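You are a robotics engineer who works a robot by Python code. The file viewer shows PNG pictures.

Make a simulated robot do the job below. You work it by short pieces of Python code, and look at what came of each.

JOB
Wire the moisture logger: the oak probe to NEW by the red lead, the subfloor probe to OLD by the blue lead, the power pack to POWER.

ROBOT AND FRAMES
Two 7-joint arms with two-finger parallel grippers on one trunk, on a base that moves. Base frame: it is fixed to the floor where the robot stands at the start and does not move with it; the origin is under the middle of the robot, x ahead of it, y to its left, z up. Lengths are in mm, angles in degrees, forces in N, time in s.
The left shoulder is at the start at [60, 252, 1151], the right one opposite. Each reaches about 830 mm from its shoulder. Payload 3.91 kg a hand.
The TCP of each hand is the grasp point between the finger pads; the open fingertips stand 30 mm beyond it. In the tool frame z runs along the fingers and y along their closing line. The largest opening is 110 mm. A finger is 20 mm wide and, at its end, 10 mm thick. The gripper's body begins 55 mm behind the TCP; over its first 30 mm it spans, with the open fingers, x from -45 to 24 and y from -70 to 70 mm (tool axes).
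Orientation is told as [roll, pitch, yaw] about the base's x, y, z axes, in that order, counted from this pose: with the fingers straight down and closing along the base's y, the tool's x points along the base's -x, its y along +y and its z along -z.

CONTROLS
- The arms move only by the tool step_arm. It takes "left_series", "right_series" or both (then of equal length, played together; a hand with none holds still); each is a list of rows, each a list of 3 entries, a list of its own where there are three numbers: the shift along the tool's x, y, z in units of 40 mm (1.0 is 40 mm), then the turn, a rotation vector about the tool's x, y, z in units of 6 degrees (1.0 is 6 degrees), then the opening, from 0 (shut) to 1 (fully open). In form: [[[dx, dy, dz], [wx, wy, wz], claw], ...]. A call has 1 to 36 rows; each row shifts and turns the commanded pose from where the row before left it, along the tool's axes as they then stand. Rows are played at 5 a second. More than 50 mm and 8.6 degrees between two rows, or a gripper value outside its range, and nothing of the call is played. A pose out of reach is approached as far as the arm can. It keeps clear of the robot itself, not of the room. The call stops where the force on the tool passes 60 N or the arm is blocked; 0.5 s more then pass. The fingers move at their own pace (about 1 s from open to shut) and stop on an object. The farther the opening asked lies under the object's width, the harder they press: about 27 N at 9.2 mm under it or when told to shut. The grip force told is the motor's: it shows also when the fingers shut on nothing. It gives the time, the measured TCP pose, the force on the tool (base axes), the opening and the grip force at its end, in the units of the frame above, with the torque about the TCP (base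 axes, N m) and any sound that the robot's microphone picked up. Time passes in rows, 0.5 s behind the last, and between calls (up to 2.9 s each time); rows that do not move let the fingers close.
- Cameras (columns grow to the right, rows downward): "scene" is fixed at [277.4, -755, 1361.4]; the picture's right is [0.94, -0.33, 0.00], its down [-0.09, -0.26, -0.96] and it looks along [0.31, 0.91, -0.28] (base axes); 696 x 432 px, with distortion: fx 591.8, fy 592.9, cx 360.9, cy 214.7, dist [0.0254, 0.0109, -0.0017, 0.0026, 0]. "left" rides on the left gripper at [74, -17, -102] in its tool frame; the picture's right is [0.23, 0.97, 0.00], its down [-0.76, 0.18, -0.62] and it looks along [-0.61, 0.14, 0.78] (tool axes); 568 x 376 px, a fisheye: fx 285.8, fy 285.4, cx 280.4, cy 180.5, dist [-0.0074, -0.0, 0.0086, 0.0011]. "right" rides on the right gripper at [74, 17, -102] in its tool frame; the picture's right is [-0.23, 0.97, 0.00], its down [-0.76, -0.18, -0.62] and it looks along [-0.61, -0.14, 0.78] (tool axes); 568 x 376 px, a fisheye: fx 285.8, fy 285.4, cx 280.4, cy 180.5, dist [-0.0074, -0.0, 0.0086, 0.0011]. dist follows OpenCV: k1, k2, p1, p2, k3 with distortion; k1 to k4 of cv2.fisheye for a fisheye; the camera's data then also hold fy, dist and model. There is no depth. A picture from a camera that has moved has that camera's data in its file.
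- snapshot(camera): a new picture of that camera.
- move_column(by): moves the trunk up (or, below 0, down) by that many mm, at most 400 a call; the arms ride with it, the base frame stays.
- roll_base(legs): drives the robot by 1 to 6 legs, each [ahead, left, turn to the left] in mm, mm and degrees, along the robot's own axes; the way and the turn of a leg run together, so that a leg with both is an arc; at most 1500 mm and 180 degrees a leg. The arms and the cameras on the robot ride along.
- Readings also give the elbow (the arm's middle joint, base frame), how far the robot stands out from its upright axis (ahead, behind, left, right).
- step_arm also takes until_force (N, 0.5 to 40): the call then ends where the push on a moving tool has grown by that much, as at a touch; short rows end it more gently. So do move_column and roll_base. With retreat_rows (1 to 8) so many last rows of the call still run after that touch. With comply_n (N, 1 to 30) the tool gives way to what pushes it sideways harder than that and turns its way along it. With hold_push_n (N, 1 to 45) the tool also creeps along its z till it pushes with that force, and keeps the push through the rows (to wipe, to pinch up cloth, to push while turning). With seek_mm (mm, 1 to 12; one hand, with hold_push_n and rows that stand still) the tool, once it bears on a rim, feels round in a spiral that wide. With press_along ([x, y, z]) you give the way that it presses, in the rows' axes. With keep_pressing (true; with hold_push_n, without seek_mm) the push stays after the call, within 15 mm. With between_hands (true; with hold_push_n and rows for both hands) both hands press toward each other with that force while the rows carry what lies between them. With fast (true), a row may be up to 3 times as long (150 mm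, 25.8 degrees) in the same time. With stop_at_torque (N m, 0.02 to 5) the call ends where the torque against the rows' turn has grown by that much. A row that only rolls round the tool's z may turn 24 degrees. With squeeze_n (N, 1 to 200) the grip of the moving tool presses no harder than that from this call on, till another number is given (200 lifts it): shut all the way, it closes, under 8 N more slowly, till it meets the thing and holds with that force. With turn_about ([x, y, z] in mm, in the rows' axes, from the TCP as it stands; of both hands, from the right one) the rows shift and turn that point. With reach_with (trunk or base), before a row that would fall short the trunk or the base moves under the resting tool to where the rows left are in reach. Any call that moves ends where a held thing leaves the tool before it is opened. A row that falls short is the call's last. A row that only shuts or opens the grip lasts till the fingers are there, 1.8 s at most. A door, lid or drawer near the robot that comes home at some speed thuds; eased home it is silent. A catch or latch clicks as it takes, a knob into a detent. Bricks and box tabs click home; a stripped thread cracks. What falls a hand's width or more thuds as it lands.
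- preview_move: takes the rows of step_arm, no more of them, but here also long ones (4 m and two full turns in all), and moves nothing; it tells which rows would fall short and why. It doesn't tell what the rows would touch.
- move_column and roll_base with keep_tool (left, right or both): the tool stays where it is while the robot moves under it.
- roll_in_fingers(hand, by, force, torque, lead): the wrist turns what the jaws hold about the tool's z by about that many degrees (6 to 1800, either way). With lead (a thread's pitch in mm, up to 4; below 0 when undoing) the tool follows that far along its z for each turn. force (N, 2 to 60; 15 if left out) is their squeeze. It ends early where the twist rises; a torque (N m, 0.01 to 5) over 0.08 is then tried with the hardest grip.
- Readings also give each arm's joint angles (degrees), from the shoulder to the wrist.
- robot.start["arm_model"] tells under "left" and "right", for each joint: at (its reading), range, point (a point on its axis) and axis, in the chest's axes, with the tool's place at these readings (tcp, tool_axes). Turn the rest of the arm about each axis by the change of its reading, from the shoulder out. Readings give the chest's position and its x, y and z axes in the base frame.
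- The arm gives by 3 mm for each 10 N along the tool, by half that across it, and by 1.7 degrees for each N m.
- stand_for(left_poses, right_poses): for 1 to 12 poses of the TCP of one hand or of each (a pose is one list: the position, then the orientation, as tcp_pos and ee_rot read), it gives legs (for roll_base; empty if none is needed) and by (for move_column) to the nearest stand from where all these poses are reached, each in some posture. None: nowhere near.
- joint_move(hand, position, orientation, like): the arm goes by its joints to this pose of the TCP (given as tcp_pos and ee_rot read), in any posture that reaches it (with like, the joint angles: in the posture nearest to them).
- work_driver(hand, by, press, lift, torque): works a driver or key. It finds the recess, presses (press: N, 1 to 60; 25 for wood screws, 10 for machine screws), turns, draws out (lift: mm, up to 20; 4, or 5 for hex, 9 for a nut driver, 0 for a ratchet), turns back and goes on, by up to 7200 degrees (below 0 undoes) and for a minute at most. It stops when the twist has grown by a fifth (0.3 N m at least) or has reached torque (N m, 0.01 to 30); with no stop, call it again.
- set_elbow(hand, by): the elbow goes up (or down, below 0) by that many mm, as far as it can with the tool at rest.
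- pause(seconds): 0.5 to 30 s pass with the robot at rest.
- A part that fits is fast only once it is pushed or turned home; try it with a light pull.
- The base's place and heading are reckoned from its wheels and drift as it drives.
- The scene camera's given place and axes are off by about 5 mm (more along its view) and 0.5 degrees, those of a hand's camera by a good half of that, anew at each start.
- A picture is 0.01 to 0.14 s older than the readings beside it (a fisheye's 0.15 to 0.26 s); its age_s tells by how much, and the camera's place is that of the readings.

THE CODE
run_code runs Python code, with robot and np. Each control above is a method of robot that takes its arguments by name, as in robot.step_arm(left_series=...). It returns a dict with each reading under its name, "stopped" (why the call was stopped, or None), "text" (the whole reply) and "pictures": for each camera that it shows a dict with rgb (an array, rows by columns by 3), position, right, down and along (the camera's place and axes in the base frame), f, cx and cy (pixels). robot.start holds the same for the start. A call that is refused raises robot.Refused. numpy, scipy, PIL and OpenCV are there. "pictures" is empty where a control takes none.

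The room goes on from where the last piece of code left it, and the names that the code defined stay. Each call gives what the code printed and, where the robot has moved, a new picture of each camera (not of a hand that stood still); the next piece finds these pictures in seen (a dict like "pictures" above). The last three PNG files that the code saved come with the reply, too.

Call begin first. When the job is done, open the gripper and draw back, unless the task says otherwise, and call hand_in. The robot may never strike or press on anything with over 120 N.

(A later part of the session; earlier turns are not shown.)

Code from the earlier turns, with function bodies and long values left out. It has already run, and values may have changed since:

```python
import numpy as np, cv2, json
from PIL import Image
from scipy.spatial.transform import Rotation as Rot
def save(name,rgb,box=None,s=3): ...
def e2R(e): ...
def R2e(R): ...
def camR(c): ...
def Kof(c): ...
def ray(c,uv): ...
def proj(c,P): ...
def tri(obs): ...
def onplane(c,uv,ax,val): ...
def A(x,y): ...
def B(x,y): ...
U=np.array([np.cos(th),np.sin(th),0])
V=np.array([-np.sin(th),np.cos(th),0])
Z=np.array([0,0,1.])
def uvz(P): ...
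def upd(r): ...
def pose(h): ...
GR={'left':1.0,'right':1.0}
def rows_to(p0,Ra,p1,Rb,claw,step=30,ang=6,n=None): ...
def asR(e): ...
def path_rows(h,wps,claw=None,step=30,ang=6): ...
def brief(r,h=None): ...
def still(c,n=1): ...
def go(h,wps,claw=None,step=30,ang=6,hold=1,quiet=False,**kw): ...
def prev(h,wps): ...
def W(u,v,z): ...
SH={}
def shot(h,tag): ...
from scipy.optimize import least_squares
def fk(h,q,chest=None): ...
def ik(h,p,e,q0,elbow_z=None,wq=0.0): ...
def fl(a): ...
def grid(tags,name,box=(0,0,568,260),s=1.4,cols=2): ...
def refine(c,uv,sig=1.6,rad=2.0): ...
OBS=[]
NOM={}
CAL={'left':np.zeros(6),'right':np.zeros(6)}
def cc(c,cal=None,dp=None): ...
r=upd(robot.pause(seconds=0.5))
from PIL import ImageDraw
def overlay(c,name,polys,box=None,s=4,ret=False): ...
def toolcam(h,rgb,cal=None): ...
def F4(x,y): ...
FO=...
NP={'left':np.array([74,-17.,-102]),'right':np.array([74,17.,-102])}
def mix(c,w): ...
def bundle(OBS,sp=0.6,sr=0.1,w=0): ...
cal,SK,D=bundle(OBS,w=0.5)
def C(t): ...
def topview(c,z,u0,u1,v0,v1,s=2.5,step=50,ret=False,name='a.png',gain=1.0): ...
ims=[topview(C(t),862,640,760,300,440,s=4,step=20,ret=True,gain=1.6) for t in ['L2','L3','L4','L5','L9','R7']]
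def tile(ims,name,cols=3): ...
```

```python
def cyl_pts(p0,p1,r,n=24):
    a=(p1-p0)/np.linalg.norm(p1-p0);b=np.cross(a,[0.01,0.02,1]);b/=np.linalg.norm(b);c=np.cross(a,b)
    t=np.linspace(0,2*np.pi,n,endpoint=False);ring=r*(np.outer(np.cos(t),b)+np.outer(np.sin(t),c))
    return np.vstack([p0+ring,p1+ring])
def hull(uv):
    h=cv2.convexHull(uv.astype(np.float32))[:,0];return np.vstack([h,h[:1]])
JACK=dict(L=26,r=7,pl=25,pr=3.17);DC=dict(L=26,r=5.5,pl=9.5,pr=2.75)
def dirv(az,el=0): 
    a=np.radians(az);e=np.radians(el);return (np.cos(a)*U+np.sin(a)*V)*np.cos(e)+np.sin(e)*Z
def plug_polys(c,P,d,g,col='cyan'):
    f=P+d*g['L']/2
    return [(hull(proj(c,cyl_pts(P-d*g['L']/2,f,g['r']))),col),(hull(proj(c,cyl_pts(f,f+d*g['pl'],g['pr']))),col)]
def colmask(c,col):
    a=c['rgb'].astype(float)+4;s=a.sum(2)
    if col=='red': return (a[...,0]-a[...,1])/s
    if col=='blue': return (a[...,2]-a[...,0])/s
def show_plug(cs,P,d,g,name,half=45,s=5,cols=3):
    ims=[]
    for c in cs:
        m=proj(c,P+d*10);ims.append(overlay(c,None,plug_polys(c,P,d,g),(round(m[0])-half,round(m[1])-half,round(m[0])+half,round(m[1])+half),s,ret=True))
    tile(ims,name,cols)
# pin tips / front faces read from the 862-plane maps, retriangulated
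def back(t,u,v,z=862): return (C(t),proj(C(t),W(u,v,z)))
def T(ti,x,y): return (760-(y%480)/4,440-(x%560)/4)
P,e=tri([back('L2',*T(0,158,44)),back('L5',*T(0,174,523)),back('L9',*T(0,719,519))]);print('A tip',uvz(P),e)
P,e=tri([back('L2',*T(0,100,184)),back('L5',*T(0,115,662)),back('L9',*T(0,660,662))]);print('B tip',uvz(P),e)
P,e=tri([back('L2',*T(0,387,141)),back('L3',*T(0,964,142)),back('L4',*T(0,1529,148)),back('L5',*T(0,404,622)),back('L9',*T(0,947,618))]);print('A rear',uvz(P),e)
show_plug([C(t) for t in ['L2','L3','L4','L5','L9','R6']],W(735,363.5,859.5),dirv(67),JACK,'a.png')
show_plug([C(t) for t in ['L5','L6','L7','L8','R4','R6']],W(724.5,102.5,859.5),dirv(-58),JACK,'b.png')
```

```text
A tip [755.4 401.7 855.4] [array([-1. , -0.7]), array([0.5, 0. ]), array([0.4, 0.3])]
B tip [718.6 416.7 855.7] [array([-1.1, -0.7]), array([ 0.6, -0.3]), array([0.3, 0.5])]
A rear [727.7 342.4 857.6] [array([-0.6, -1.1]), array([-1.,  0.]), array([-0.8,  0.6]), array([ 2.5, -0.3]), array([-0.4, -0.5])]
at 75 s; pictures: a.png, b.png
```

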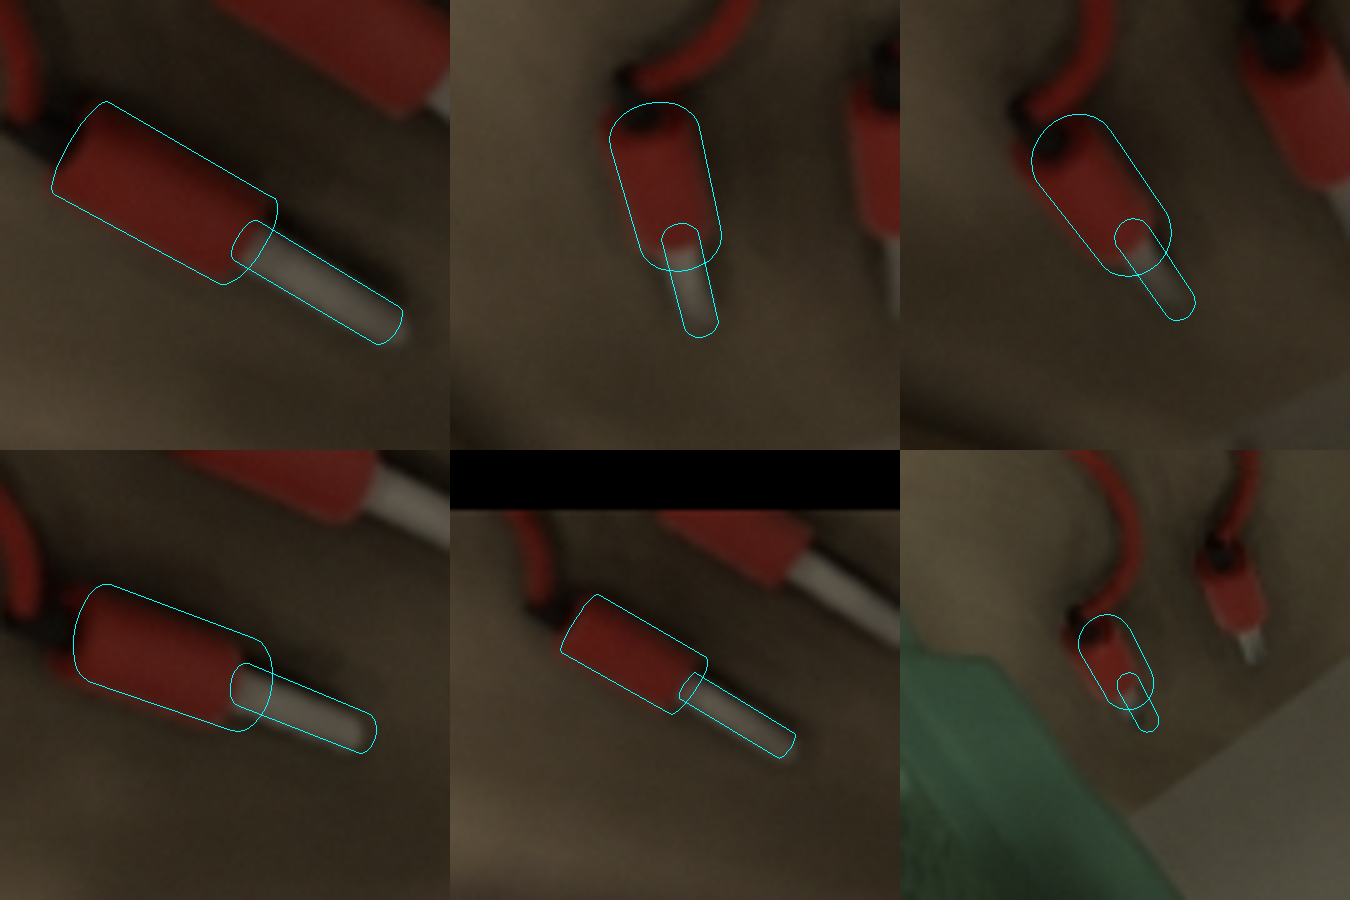

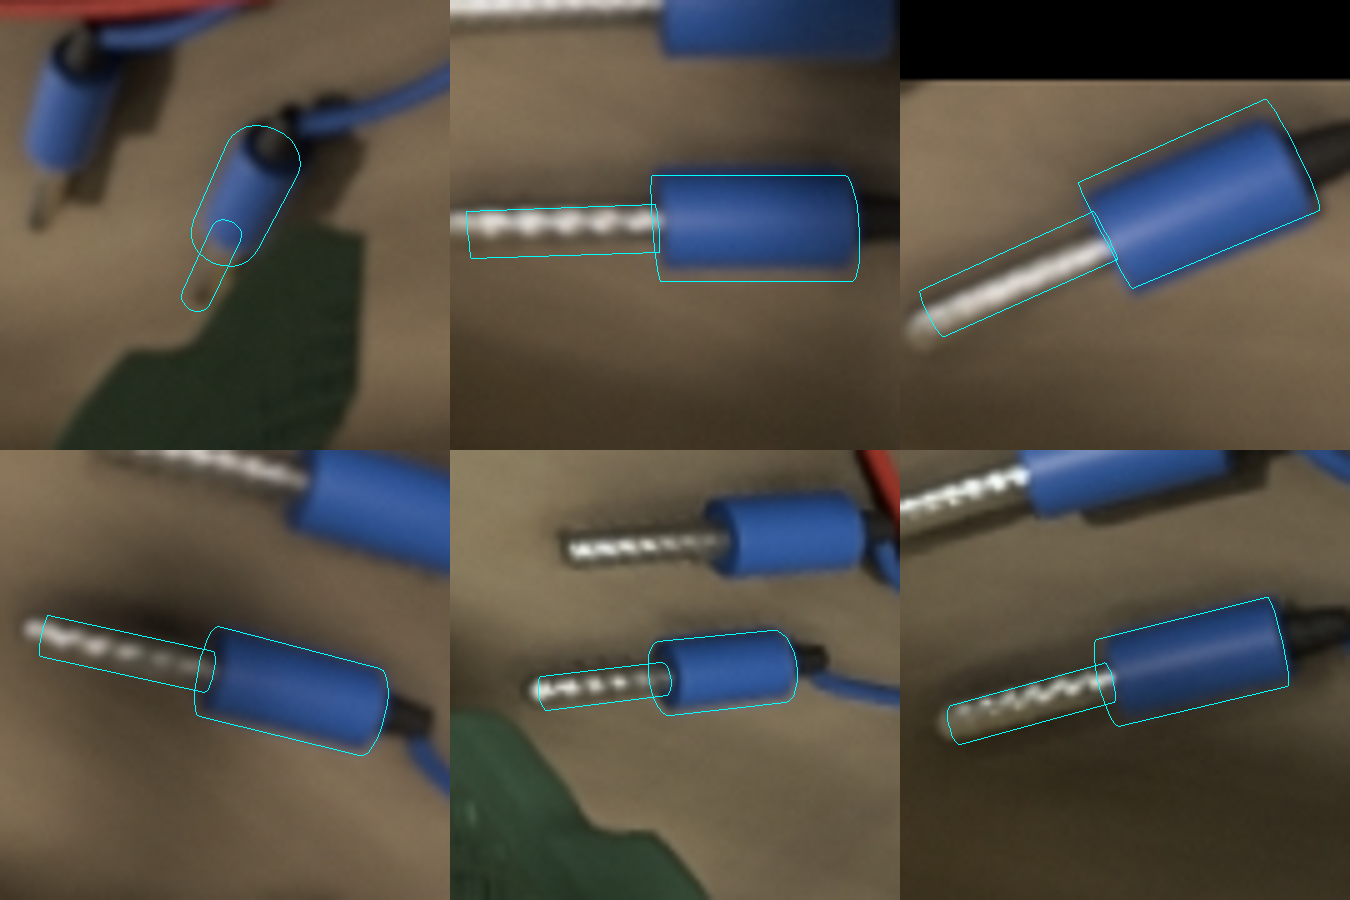

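```python
TILT=20
def gR(az,tilt=TILT): return e2R((0,-tilt,17+az))
def lowcorner(p,R): return min((p+R@np.array([sx*10,0,30]))[2] for sx in (-1,1))
def rel(h,d,claw=None,step=30,hold=1,dR=None,quiet=False,**kw):
    p,R=pose(h);return go(h,[(p+W(*d),R if dR is None else dR@R)],claw=claw,step=step,hold=hold,quiet=quiet,**kw)
r=go('right',[(W(620,-50,1020),(0,-20,30)),(W(650,-200,1020),(0,-25,17))],quiet=True)
r=go('left',[(W(740,270,950),gR(60))],claw=0.27)
r=go('left',[(W(750,270,892),gR(60))]);print(lowcorner(*pose('left')))
r=rel('left',(0,0,-16),step=1.0,hold=0,until_force=3);print(lowcorner(*pose('left')))
r=upd(robot.pause(seconds=1));brief(r,'left');print(lowcorner(*pose('left')))
```

```text
left pos [628.6, 474.5, 950.4] uvz [739.9 270.  950.4] rot [0.0, -20.1, 77.1] F [-0.4, -0.3, -0.1] T [0.0, 0.0, -0.01] w 30.1 0.1 
   J [103.7, 42.4, -75.7, 90.4, 61.6, -101.4, 103.4] elbow uvz [ 476.2  411.9 1101.6]
  t 80.7 stopped None {}
left pos [638.2, 476.3, 893.6] uvz [749.6 268.9 893.6] rot [-0.1, -20.1, 76.9] F [-0.4, -0.9, 0.3] T [0.01, 0.03, -0.01] w 30.1 0.0 
   J [98.5, 40.3, -77.0, 85.9, 57.4, -95.4, 102.7] elbow uvz [ 475.4  406.8 1076.7]
  t 81.7 stopped None {}
861.9906184009619
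left pos [638.0, 476.8, 881.7] uvz [749.5 269.4 881.7] rot [-0.1, -20.1, 76.9] F [0.5, 0.0, 1.5] T [0.04, 0.03, -0.03] w 30.1 0.1 
   J [97.3, 40.3, -77.1, 85.6, 56.5, -94.3, 102.9] elbow uvz [ 476.4  402.2 1067.7]
  t 85.2 stopped stopped in row 15 (left hand): the force on the tool changed by as much as was asked; the commanded pose now lies on the row's line, as far along as the tool got {}
850.090618400962
left pos [638.0, 477.0, 881.7] uvz [749.6 269.6 881.7] rot [-0.1, -20.1, 77.0] F [0.7, -0.3, -0.3] T [-0.01, -0.01, -0.03] w 30.1 0.0 
   J [97.3, 40.3, -77.1, 85.6, 56.5, -94.3, 102.9] elbow uvz [ 476.4  402.2 1067.7]
  t 86.2 stopped None {}
850.090618400962
at 86 s; pictures: scene, right, left
```

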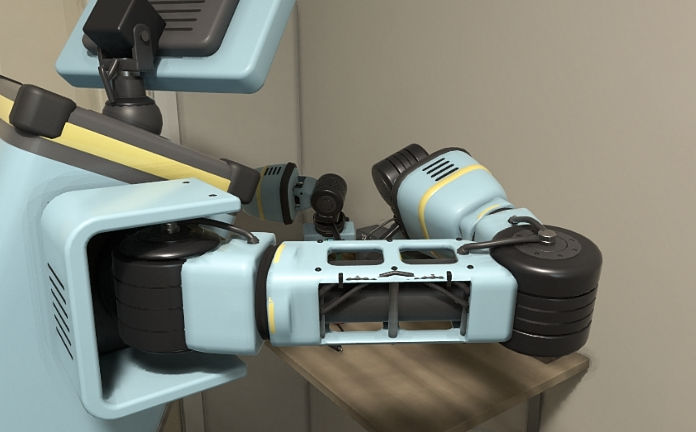

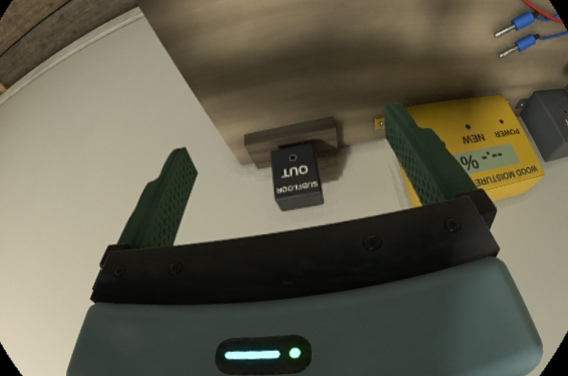

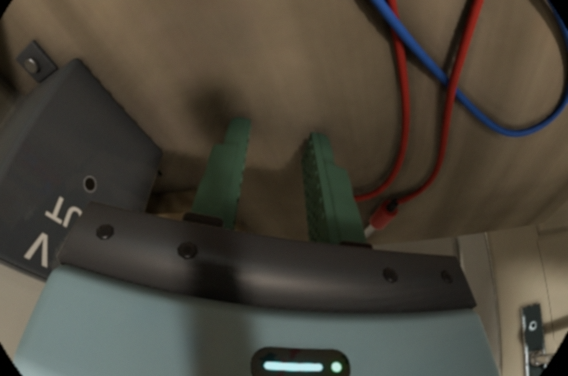

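```python
ZS=850.0
def grasp_pose(u,v,az,tilt=TILT,clear=1.0,back=0.0):
    R=gR(az,tilt);tip=W(u,v,ZS+clear+10*np.sin(np.radians(tilt)))-back*dirv(az)
    return tip-30*R[:,2],R
r=rel('left',(0,0,40),quiet=True)
p,R=grasp_pose(737,363.5,67)
r=go('left',[(p+35*Z,R)],hold=2);c=shot('left','g')
im=topview(C('g'),857,680,790,310,430,s=7,step=10,ret=True,gain=1.6);im.save('a.png')
show_plug([C('g')],W(737,363.5,857),dirv(67),JACK,'b.png',half=70,cols=1)
```

```text
left pos [598.0, 551.4, 918.0] uvz [733.1 352.5 918. ] rot [-0.1, -19.6, 84.0] F [-0.9, -0.3, 0.0] T [-0.03, -0.01, 0.0] w 30.1 0.1 
   J [99.1, 50.3, -73.9, 87.8, 60.0, -96.6, 101.0] elbow uvz [ 440.7  449.2 1090.4]
  t 88.1 stopped None {}
at 88 s; pictures: scene, left, a.png, b.png
```

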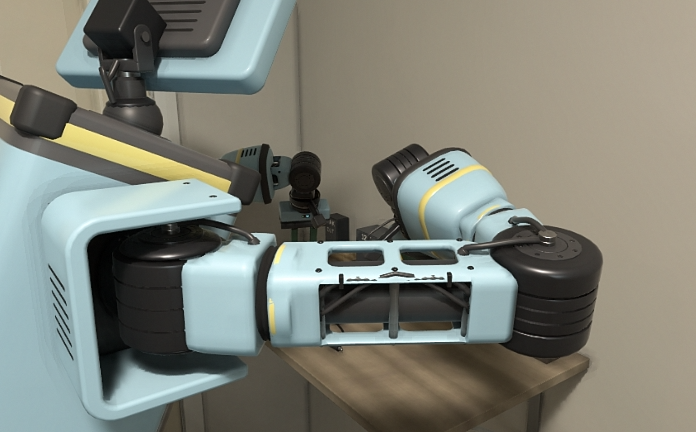

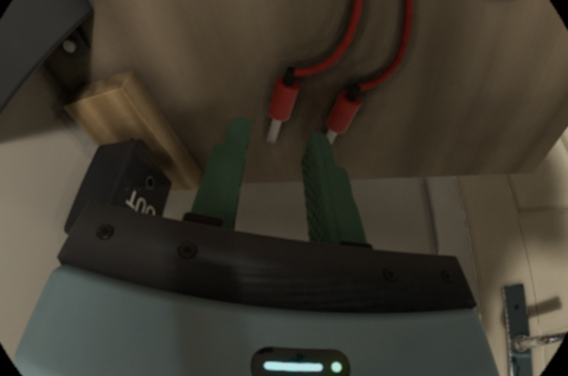

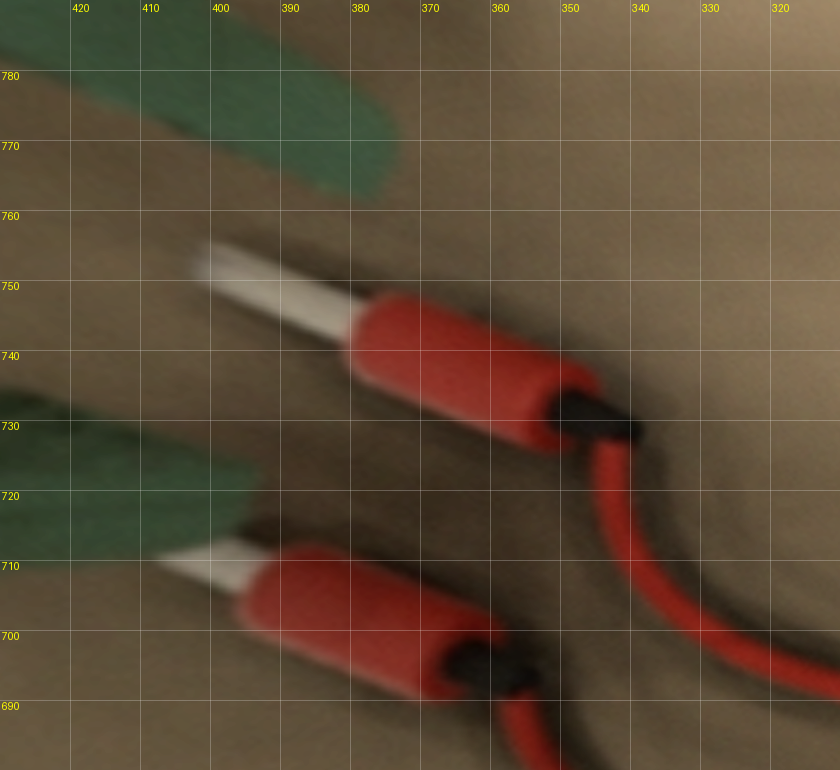

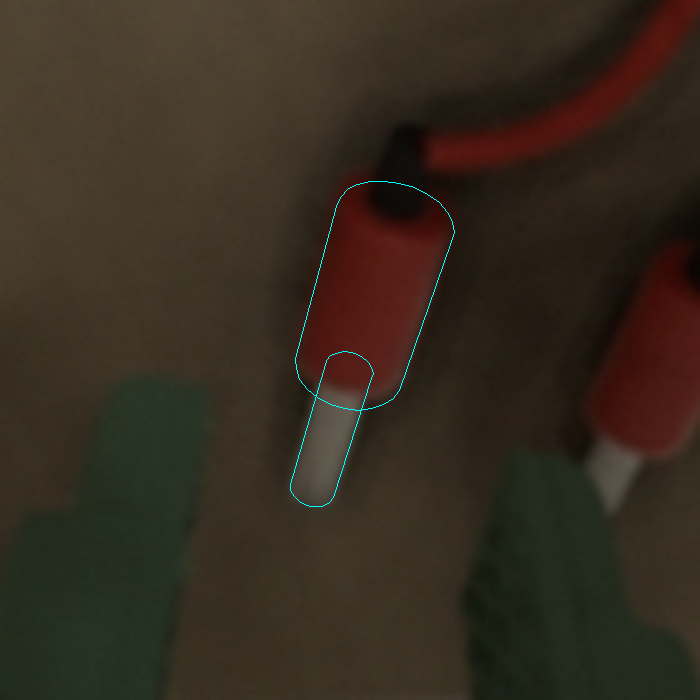

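```python
r=go('left',[(p+8*Z,R)],quiet=True)
r=go('left',[(p,R)],step=2,hold=0,until_force=3);print(lowcorner(*pose('left')))
def grip(h,c,n=5,**kw):
    GR[h]=c;r=upd(robot.step_arm(**{h+'_series':still(c,n)},**kw));brief(r,h);return r
r=grip('left',0.0);shot('left','g1')
r=rel('left',(0,0,25),step=10,hold=2);shot('left','g2')
ims=[overlay(SH[t],None,[],(200,50,380,230),4,ret=True) for t in ('g1','g2')];tile(ims,'a.png',2)
```

```text
left pos [598.0, 551.7, 881.4] uvz [733.2 352.8 881.4] rot [-0.1, -20.2, 83.8] F [0.5, -0.2, 0.7] T [0.03, -0.02, 0.0] w 30.1 0.0 
   J [95.6, 49.5, -74.7, 86.4, 57.4, -93.2, 101.7] elbow uvz [ 441.2  447.5 1073.9]
  t 90.3 stopped None {}
849.7922702094155
left pos [598.0, 551.7, 881.3] uvz [733.2 352.8 881.3] rot [0.0, -20.2, 83.8] F [0.0, 0.2, 0.1] T [0.0, -0.06, -0.03] w 12.5 27.2 
   J [95.6, 49.5, -74.7, 86.4, 57.4, -93.2, 101.7] elbow uvz [ 441.2  447.5 1073.9]
  t 91.9 stopped None {}
left pos [598.2, 553.1, 907.4] uvz [733.8 354.  907.4] rot [-0.1, -20.1, 83.8] F [-0.7, 0.6, 0.2] T [0.02, 0.0, -0.01] w 12.5 26.8 
   J [97.5, 50.0, -73.3, 87.3, 58.5, -96.0, 100.9] elbow uvz [ 442.   448.7 1080.1]
  t 93.0 stopped None {}
at 93 s; pictures: scene, left, a.png
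```

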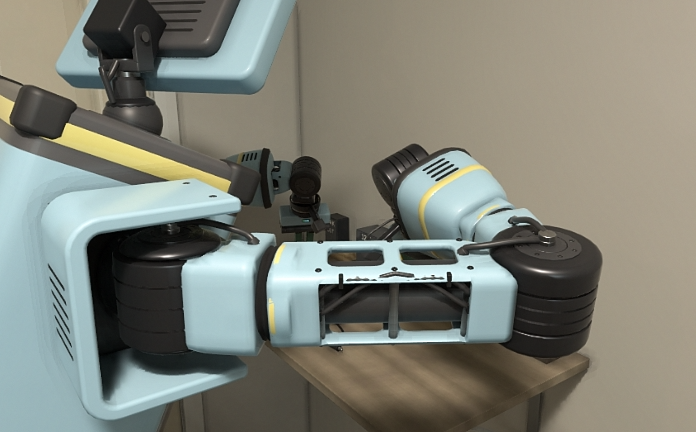

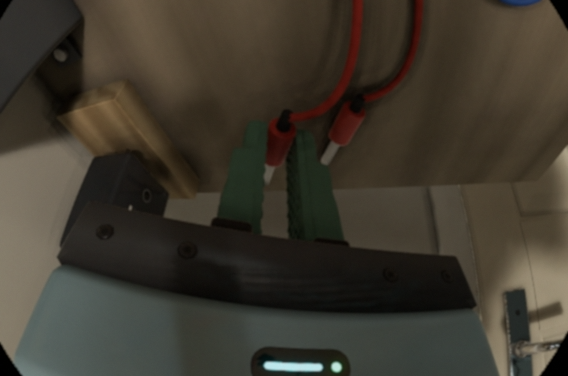

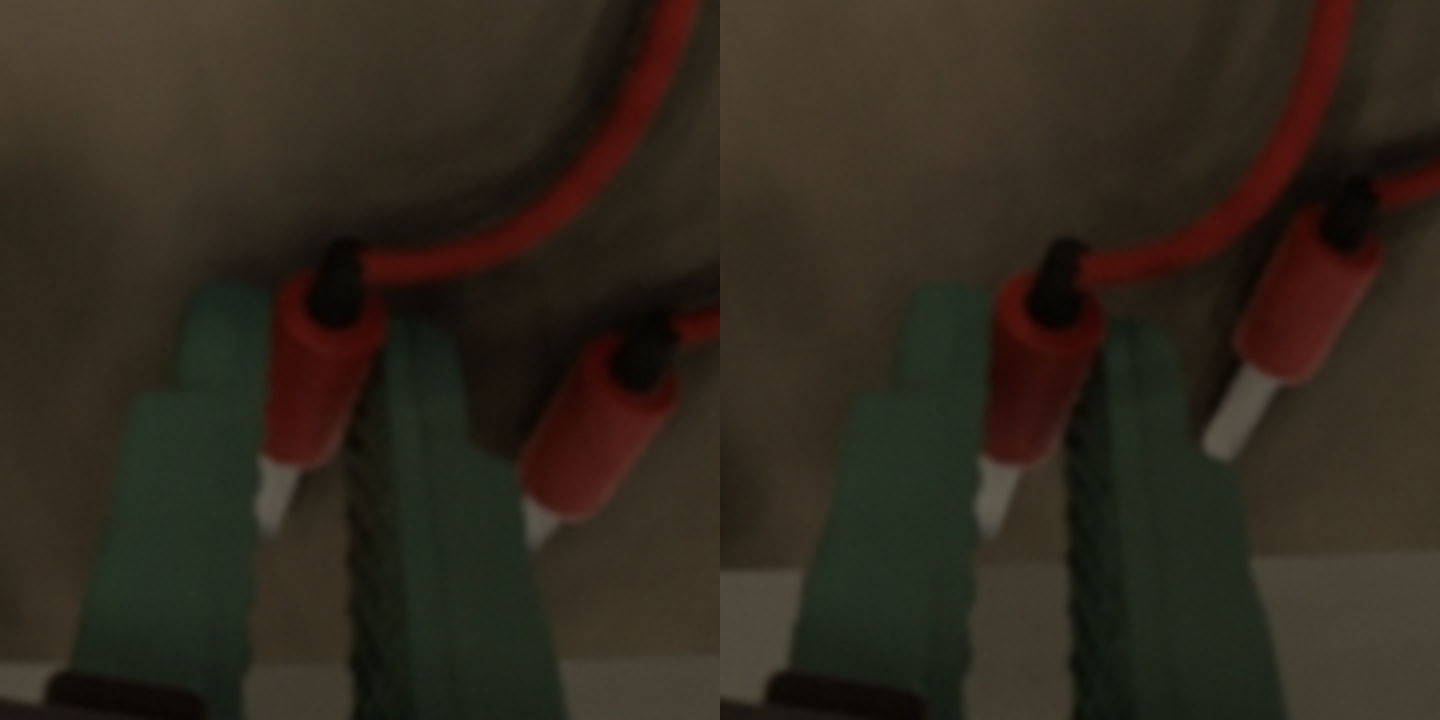

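```python
r=go('right',[(W(620,-30,1030),gR(40,10))],quiet=True)
p1,R1=grasp_pose(765,310,35);p2,R2=grasp_pose(775,220,-10)
r=go('left',[(p1+15*Z,R1),(p2+10*Z,R2)],step=12,ang=4,hold=2);shot('left','g');shot('right','w')
topview(C('w'),853,500,880,-80,470,name='a.png',gain=1.3)
```

```text
left pos [667.0, 436.4, 893.1] uvz [765.4 222.3 893.1] rot [-0.3, -19.7, 7.8] F [-0.2, -0.4, -0.8] T [-0.02, 0.03, 0.01] w 12.5 27.1 
   J [98.4, 44.9, -77.7, 90.2, 66.6, -73.7, 36.3] elbow uvz [ 458.9  424.8 1079.3]
  t 99.7 stopped None {}
at 100 s; pictures: scene, right, left, a.png
```

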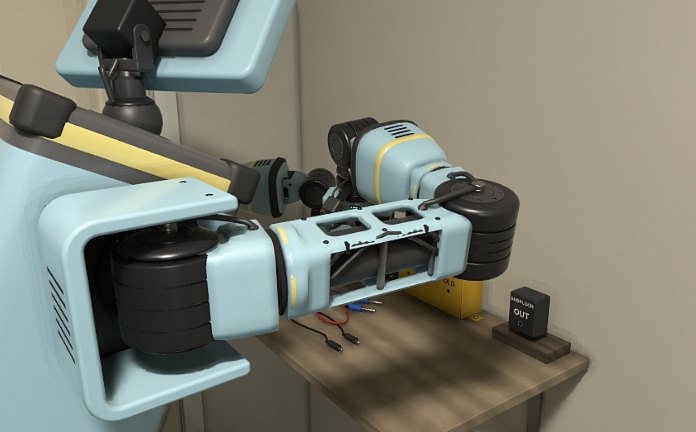

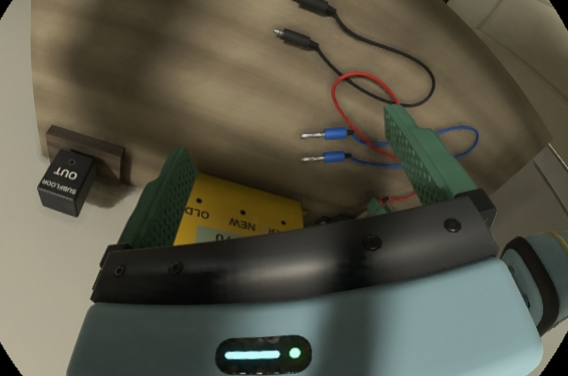

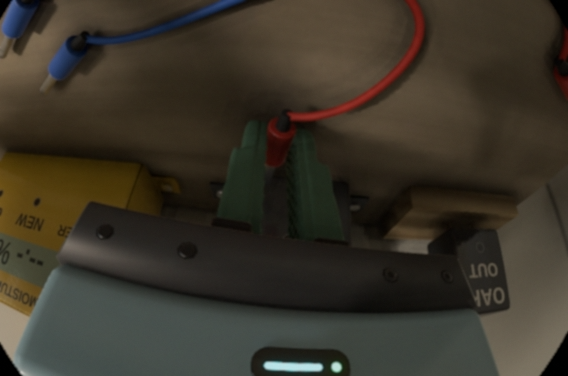

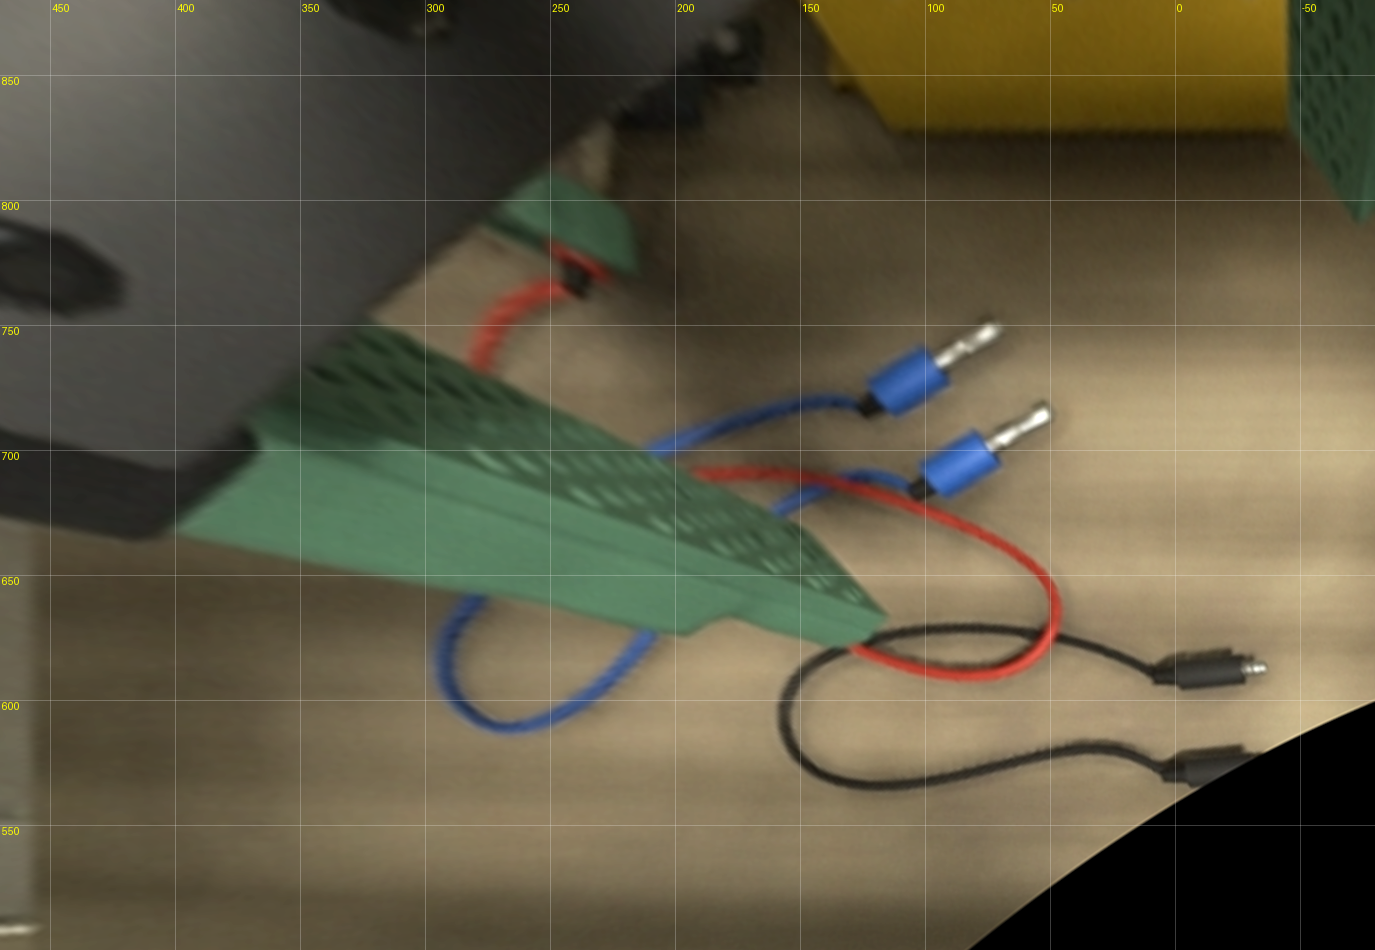

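```python
r=go('left',[(p2+0.5*Z,R2)],step=2,hold=0,until_force=3)
r=grip('left',0.27,4)
r=rel('left',(0,0,45),step=15,quiet=True);shot('left','g0')
r=go('right',[(W(600,-130,1030),gR(30,10))],quiet=True)
p,R=grasp_pose(726,103,-57)
r=go('left',[(p+35*Z,R)],hold=2);c=shot('left','g')
topview(C('g'),857,660,780,40,180,s=7,step=10,gain=1.4)
show_plug([C('g')],W(726,103,857),dirv(-57),JACK,'b.png',half=70,cols=1)
```

```text
left pos [667.9, 435.5, 883.8] uvz [766.  221.2 883.8] rot [0.0, -19.9, 6.5] F [0.3, -0.8, -0.3] T [-0.01, 0.0, 0.02] w 12.5 27.2 
   J [97.6, 44.6, -78.1, 89.7, 65.7, -72.5, 35.3] elbow uvz [ 462.1  421.1 1071.4]
  t 101.2 stopped None {}
left pos [667.9, 435.4, 883.9] uvz [766.  221.1 883.9] rot [0.0, -19.9, 6.4] F [0.1, 0.0, -0.1] T [0.01, -0.02, -0.02] w 29.8 0.1 
   J [97.6, 44.6, -78.1, 89.7, 65.7, -72.5, 35.3] elbow uvz [ 462.1  421.1 1071.4]
  t 102.5 stopped None {}
left pos [656.5, 316.9, 917.6] uvz [720.5 111.1 917.6] rot [0.0, -20.1, -39.9] F [0.8, 0.0, 0.5] T [0.02, -0.01, -0.02] w 29.8 0.0 
   J [100.2, 39.1, -77.3, 95.3, 79.2, -73.8, -2.6] elbow uvz [ 482.1  402.3 1084.8]
  t 107.0 stopped None {}
at 107 s; pictures: scene, right, left, a.png, b.png
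```

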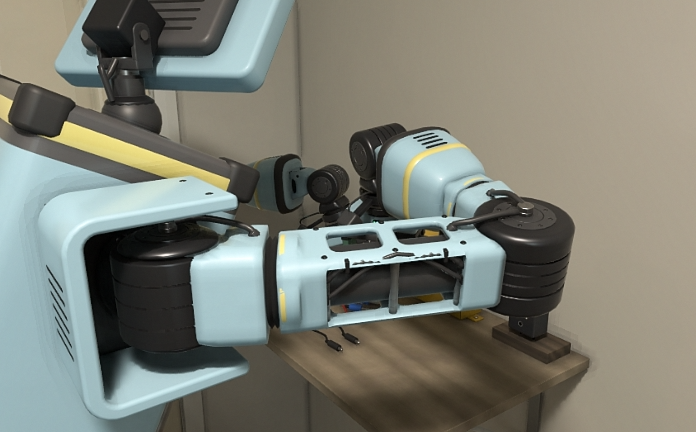

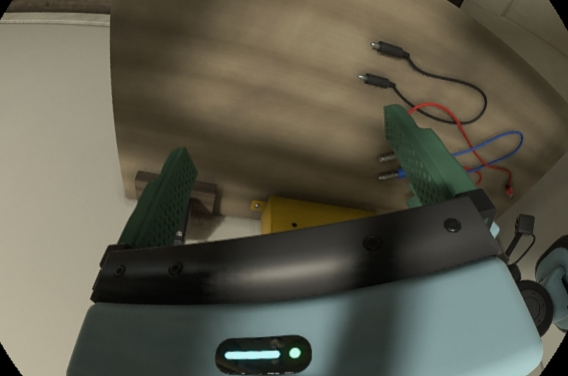

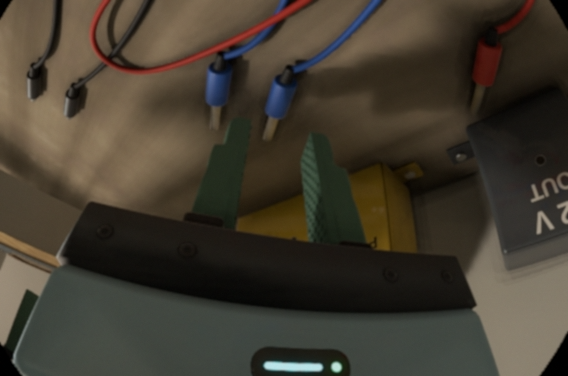

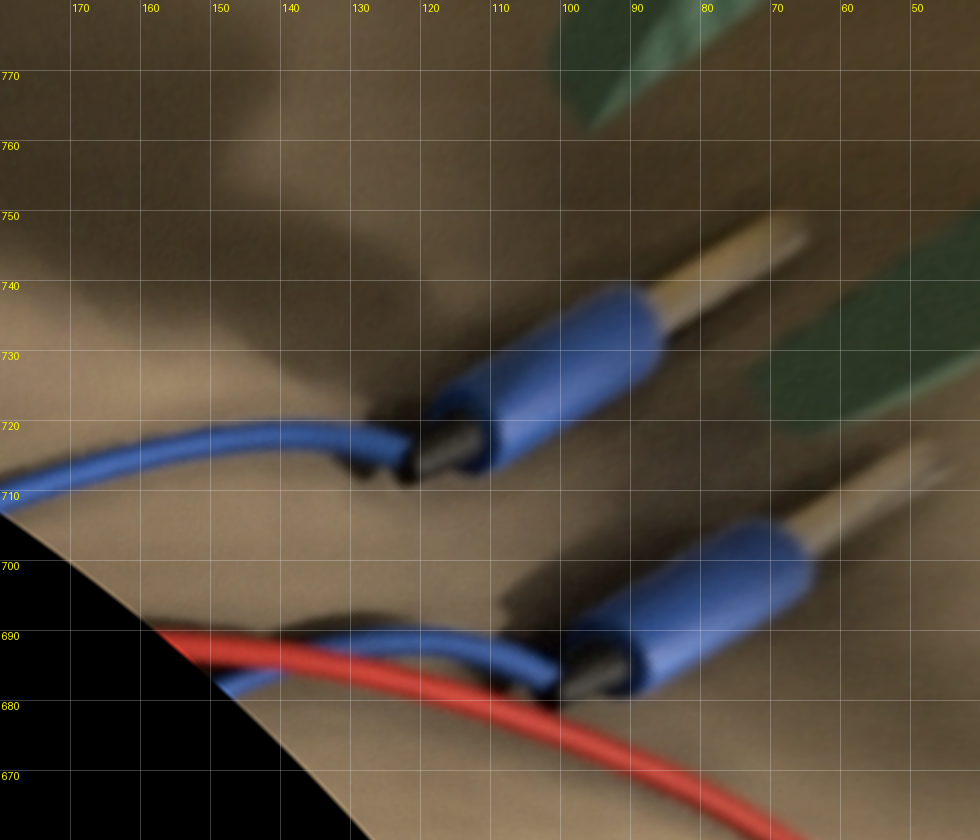

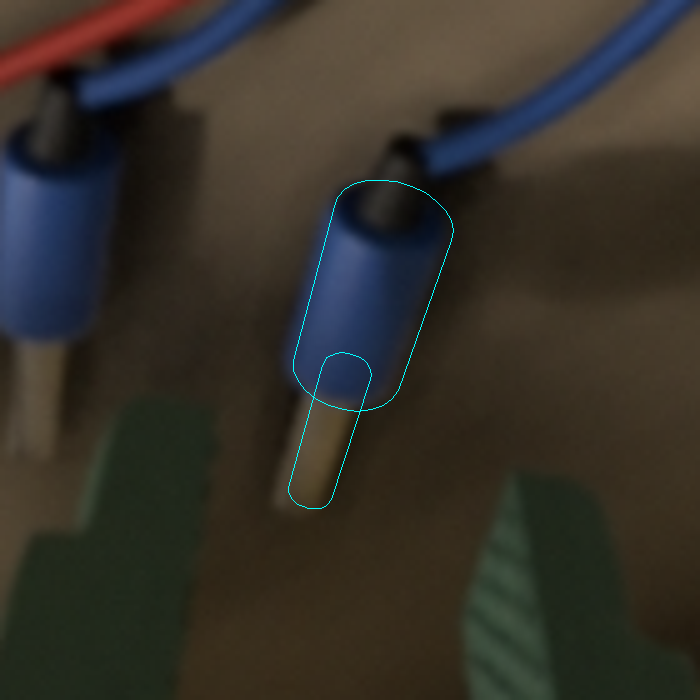

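```python
def pick(h,u,v,az,tilt=TILT,clear=1.2,back=0.0):
    p,R=grasp_pose(u,v,az,tilt,clear,back)
    go(h,[(p+8*Z,R)],quiet=True)
    r=go(h,[(p,R)],step=2,hold=0,until_force=3);print('low corner',lowcorner(*pose(h)))
    return grip(h,0.0)
r=pick('left',725.5,102,-58)
def gp(u,v,az,dz,tilt=TILT):
    p,R=grasp_pose(u,v,az,tilt);return (p+dz*Z,R)
if r['left_width']>10:
    r=go('left',[gp(725.5,108,-58,25),gp(745,160,-30,60)],step=12,ang=4);shot('left','g1')
    r=go('left',[gp(760,240,15,75),gp(750,310,55,50),gp(735,350,75,15)],step=12,ang=4);shot('left','g2')
    r=go('right',[(W(600,40,1030),gR(55,10))],claw=0.0,quiet=True);shot('right','w')
    grid(['g1','g2'],'b.png')
    topview(C('w'),853,500,880,-80,470,name='a.png',gain=1.3)
```

```text
left pos [656.8, 317.3, 882.8] uvz [720.9 111.4 882.8] rot [-0.1, -19.8, -40.8] F [0.6, 0.0, -0.3] T [-0.01, 0.0, 0.01] w 29.8 0.0 
   J [96.8, 38.4, -78.3, 93.4, 77.1, -70.9, -4.8] elbow uvz [ 478.6  394.9 1067. ]
  t 109.3 stopped None {}
low corner 851.1862407202102
left pos [656.7, 317.2, 883.0] uvz [720.7 111.3 883. ] rot [-0.1, -19.8, -40.9] F [-0.2, 1.0, 0.8] T [0.02, 0.01, 0.0] w 12.5 27.1 
   J [96.8, 38.4, -78.3, 93.4, 77.1, -70.9, -4.8] elbow uvz [ 478.6  394.9 1067. ]
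  t 110.6 stopped None {}
left pos [655.4, 374.2, 942.0] uvz [736.2 166.2 942. ] rot [-0.3, -20.1, -12.9] F [-0.6, 0.3, -0.2] T [0.01, -0.02, -0.01] w 12.5 27.1 
   J [101.7, 44.0, -75.6, 97.8, 73.3, -77.2, 22.5] elbow uvz [ 464.8  422.9 1094.6]
  t 113.1 stopped None {}
left pos [600.0, 538.1, 898.5] uvz [731.1 339.2 898.5] rot [-0.1, -20.0, 92.2] F [0.1, -0.4, 0.0] T [-0.03, 0.01, -0.01] w 12.5 26.6 
   J [98.1, 47.6, -75.4, 86.1, 59.4, -97.8, 110.5] elbow uvz [ 450.6  438.9 1081.9]
  t 118.9 stopped None {}
at 121 s; pictures: scene, right, left, b.png, a.png
```

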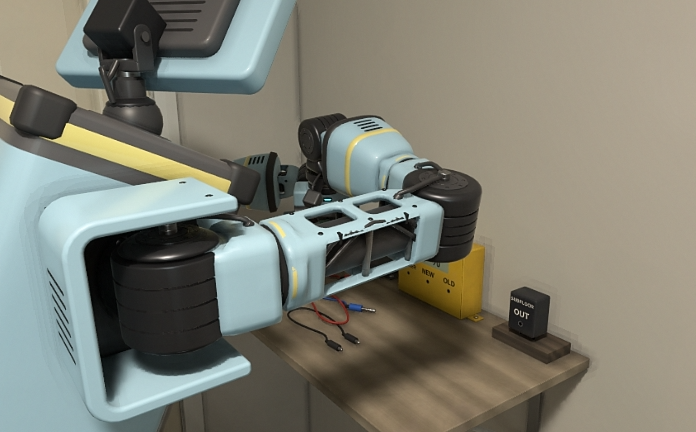

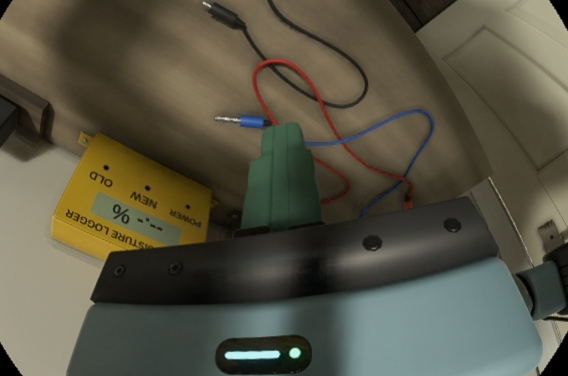

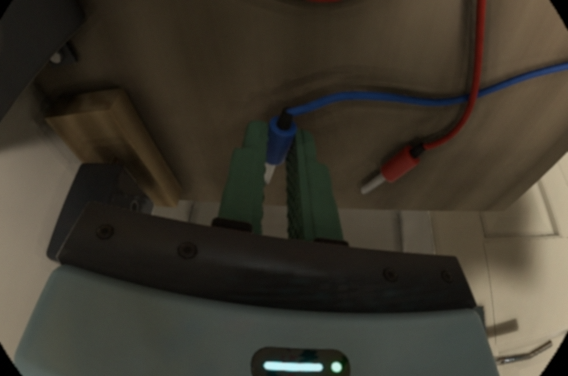

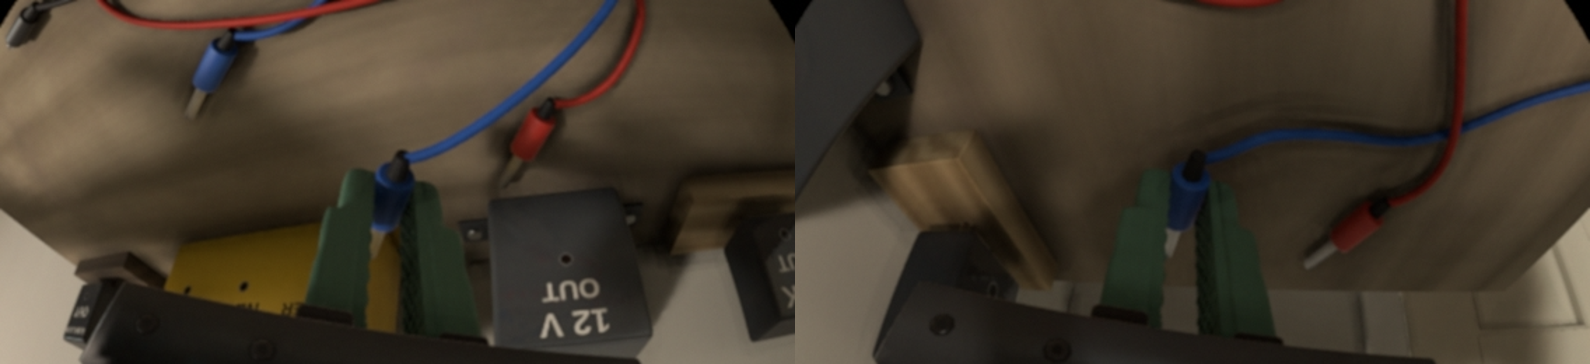

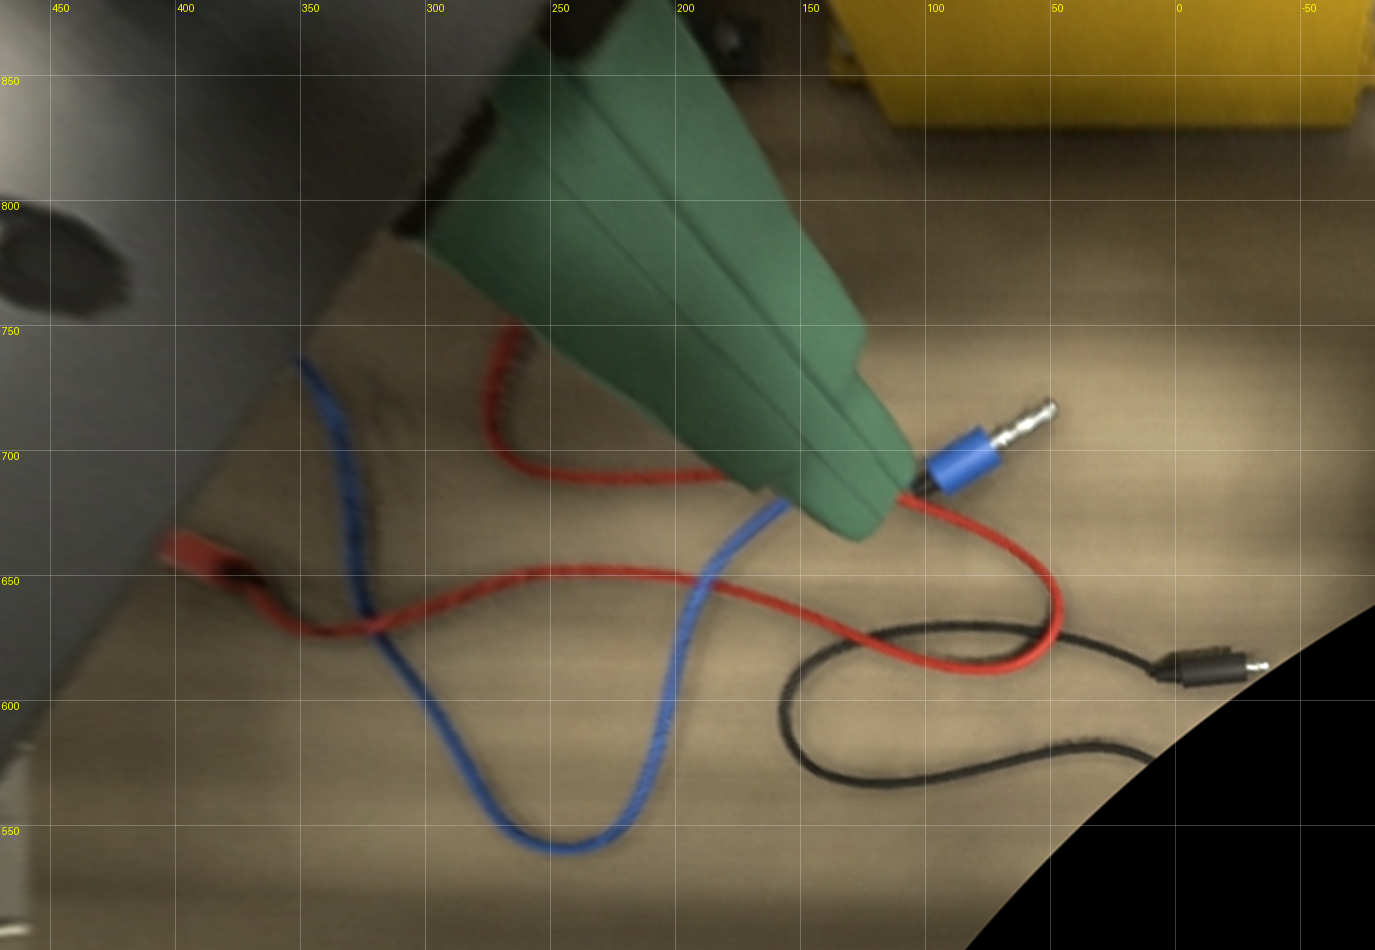

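```python
r=go('left',[gp(718,358,85,8)],step=8,ang=4,quiet=True)
r=go('left',[gp(718,358,85,0.7)],step=2,hold=0,until_force=3)
r=grip('left',0.27,4)
r=rel('left',(0,0,45),step=15,quiet=True);shot('left','g0')
r=go('right',[(W(600,-130,1030),gR(30,10))],claw=1.0,quiet=True)
r=go('left',[gp(775,220,-10,35)],hold=2);c=shot('left','g')
topview(C('g'),857,710,830,150,290,s=7,step=10,gain=1.4)
grid(['g0','g'],'b.png')
```

```text
left pos [584.0, 539.6, 882.9] uvz [716.2 345.3 882.9] rot [0.0, -20.2, 101.9] F [-2.3, 0.3, 1.3] T [-0.04, 0.06, -0.01] w 12.5 27.2 
   J [95.5, 47.9, -74.4, 85.9, 59.3, -99.8, 119.6] elbow uvz [ 445.6  439.2 1070.6]
  t 123.3 stopped None {}
left pos [584.2, 539.5, 882.9] uvz [716.4 345.1 882.9] rot [0.1, -20.2, 102.4] F [0.0, -0.8, 0.1] T [-0.02, 0.0, 0.0] w 29.6 0.0 
   J [95.5, 47.8, -74.3, 85.7, 59.3, -100.0, 120.0] elbow uvz [ 447.3  439.1 1072.3]
  t 125.0 stopped None {}
left pos [667.6, 436.0, 919.3] uvz [765.9 221.8 919.3] rot [-0.3, -19.7, 6.7] F [-0.6, 0.0, -0.4] T [0.02, 0.01, 0.01] w 29.6 0.1 
   J [100.9, 45.4, -76.9, 91.3, 68.5, -76.2, 35.3] elbow uvz [ 462.1  430.1 1089.8]
  t 131.5 stopped None {}
at 132 s; pictures: scene, right, left, a.png, b.png
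```

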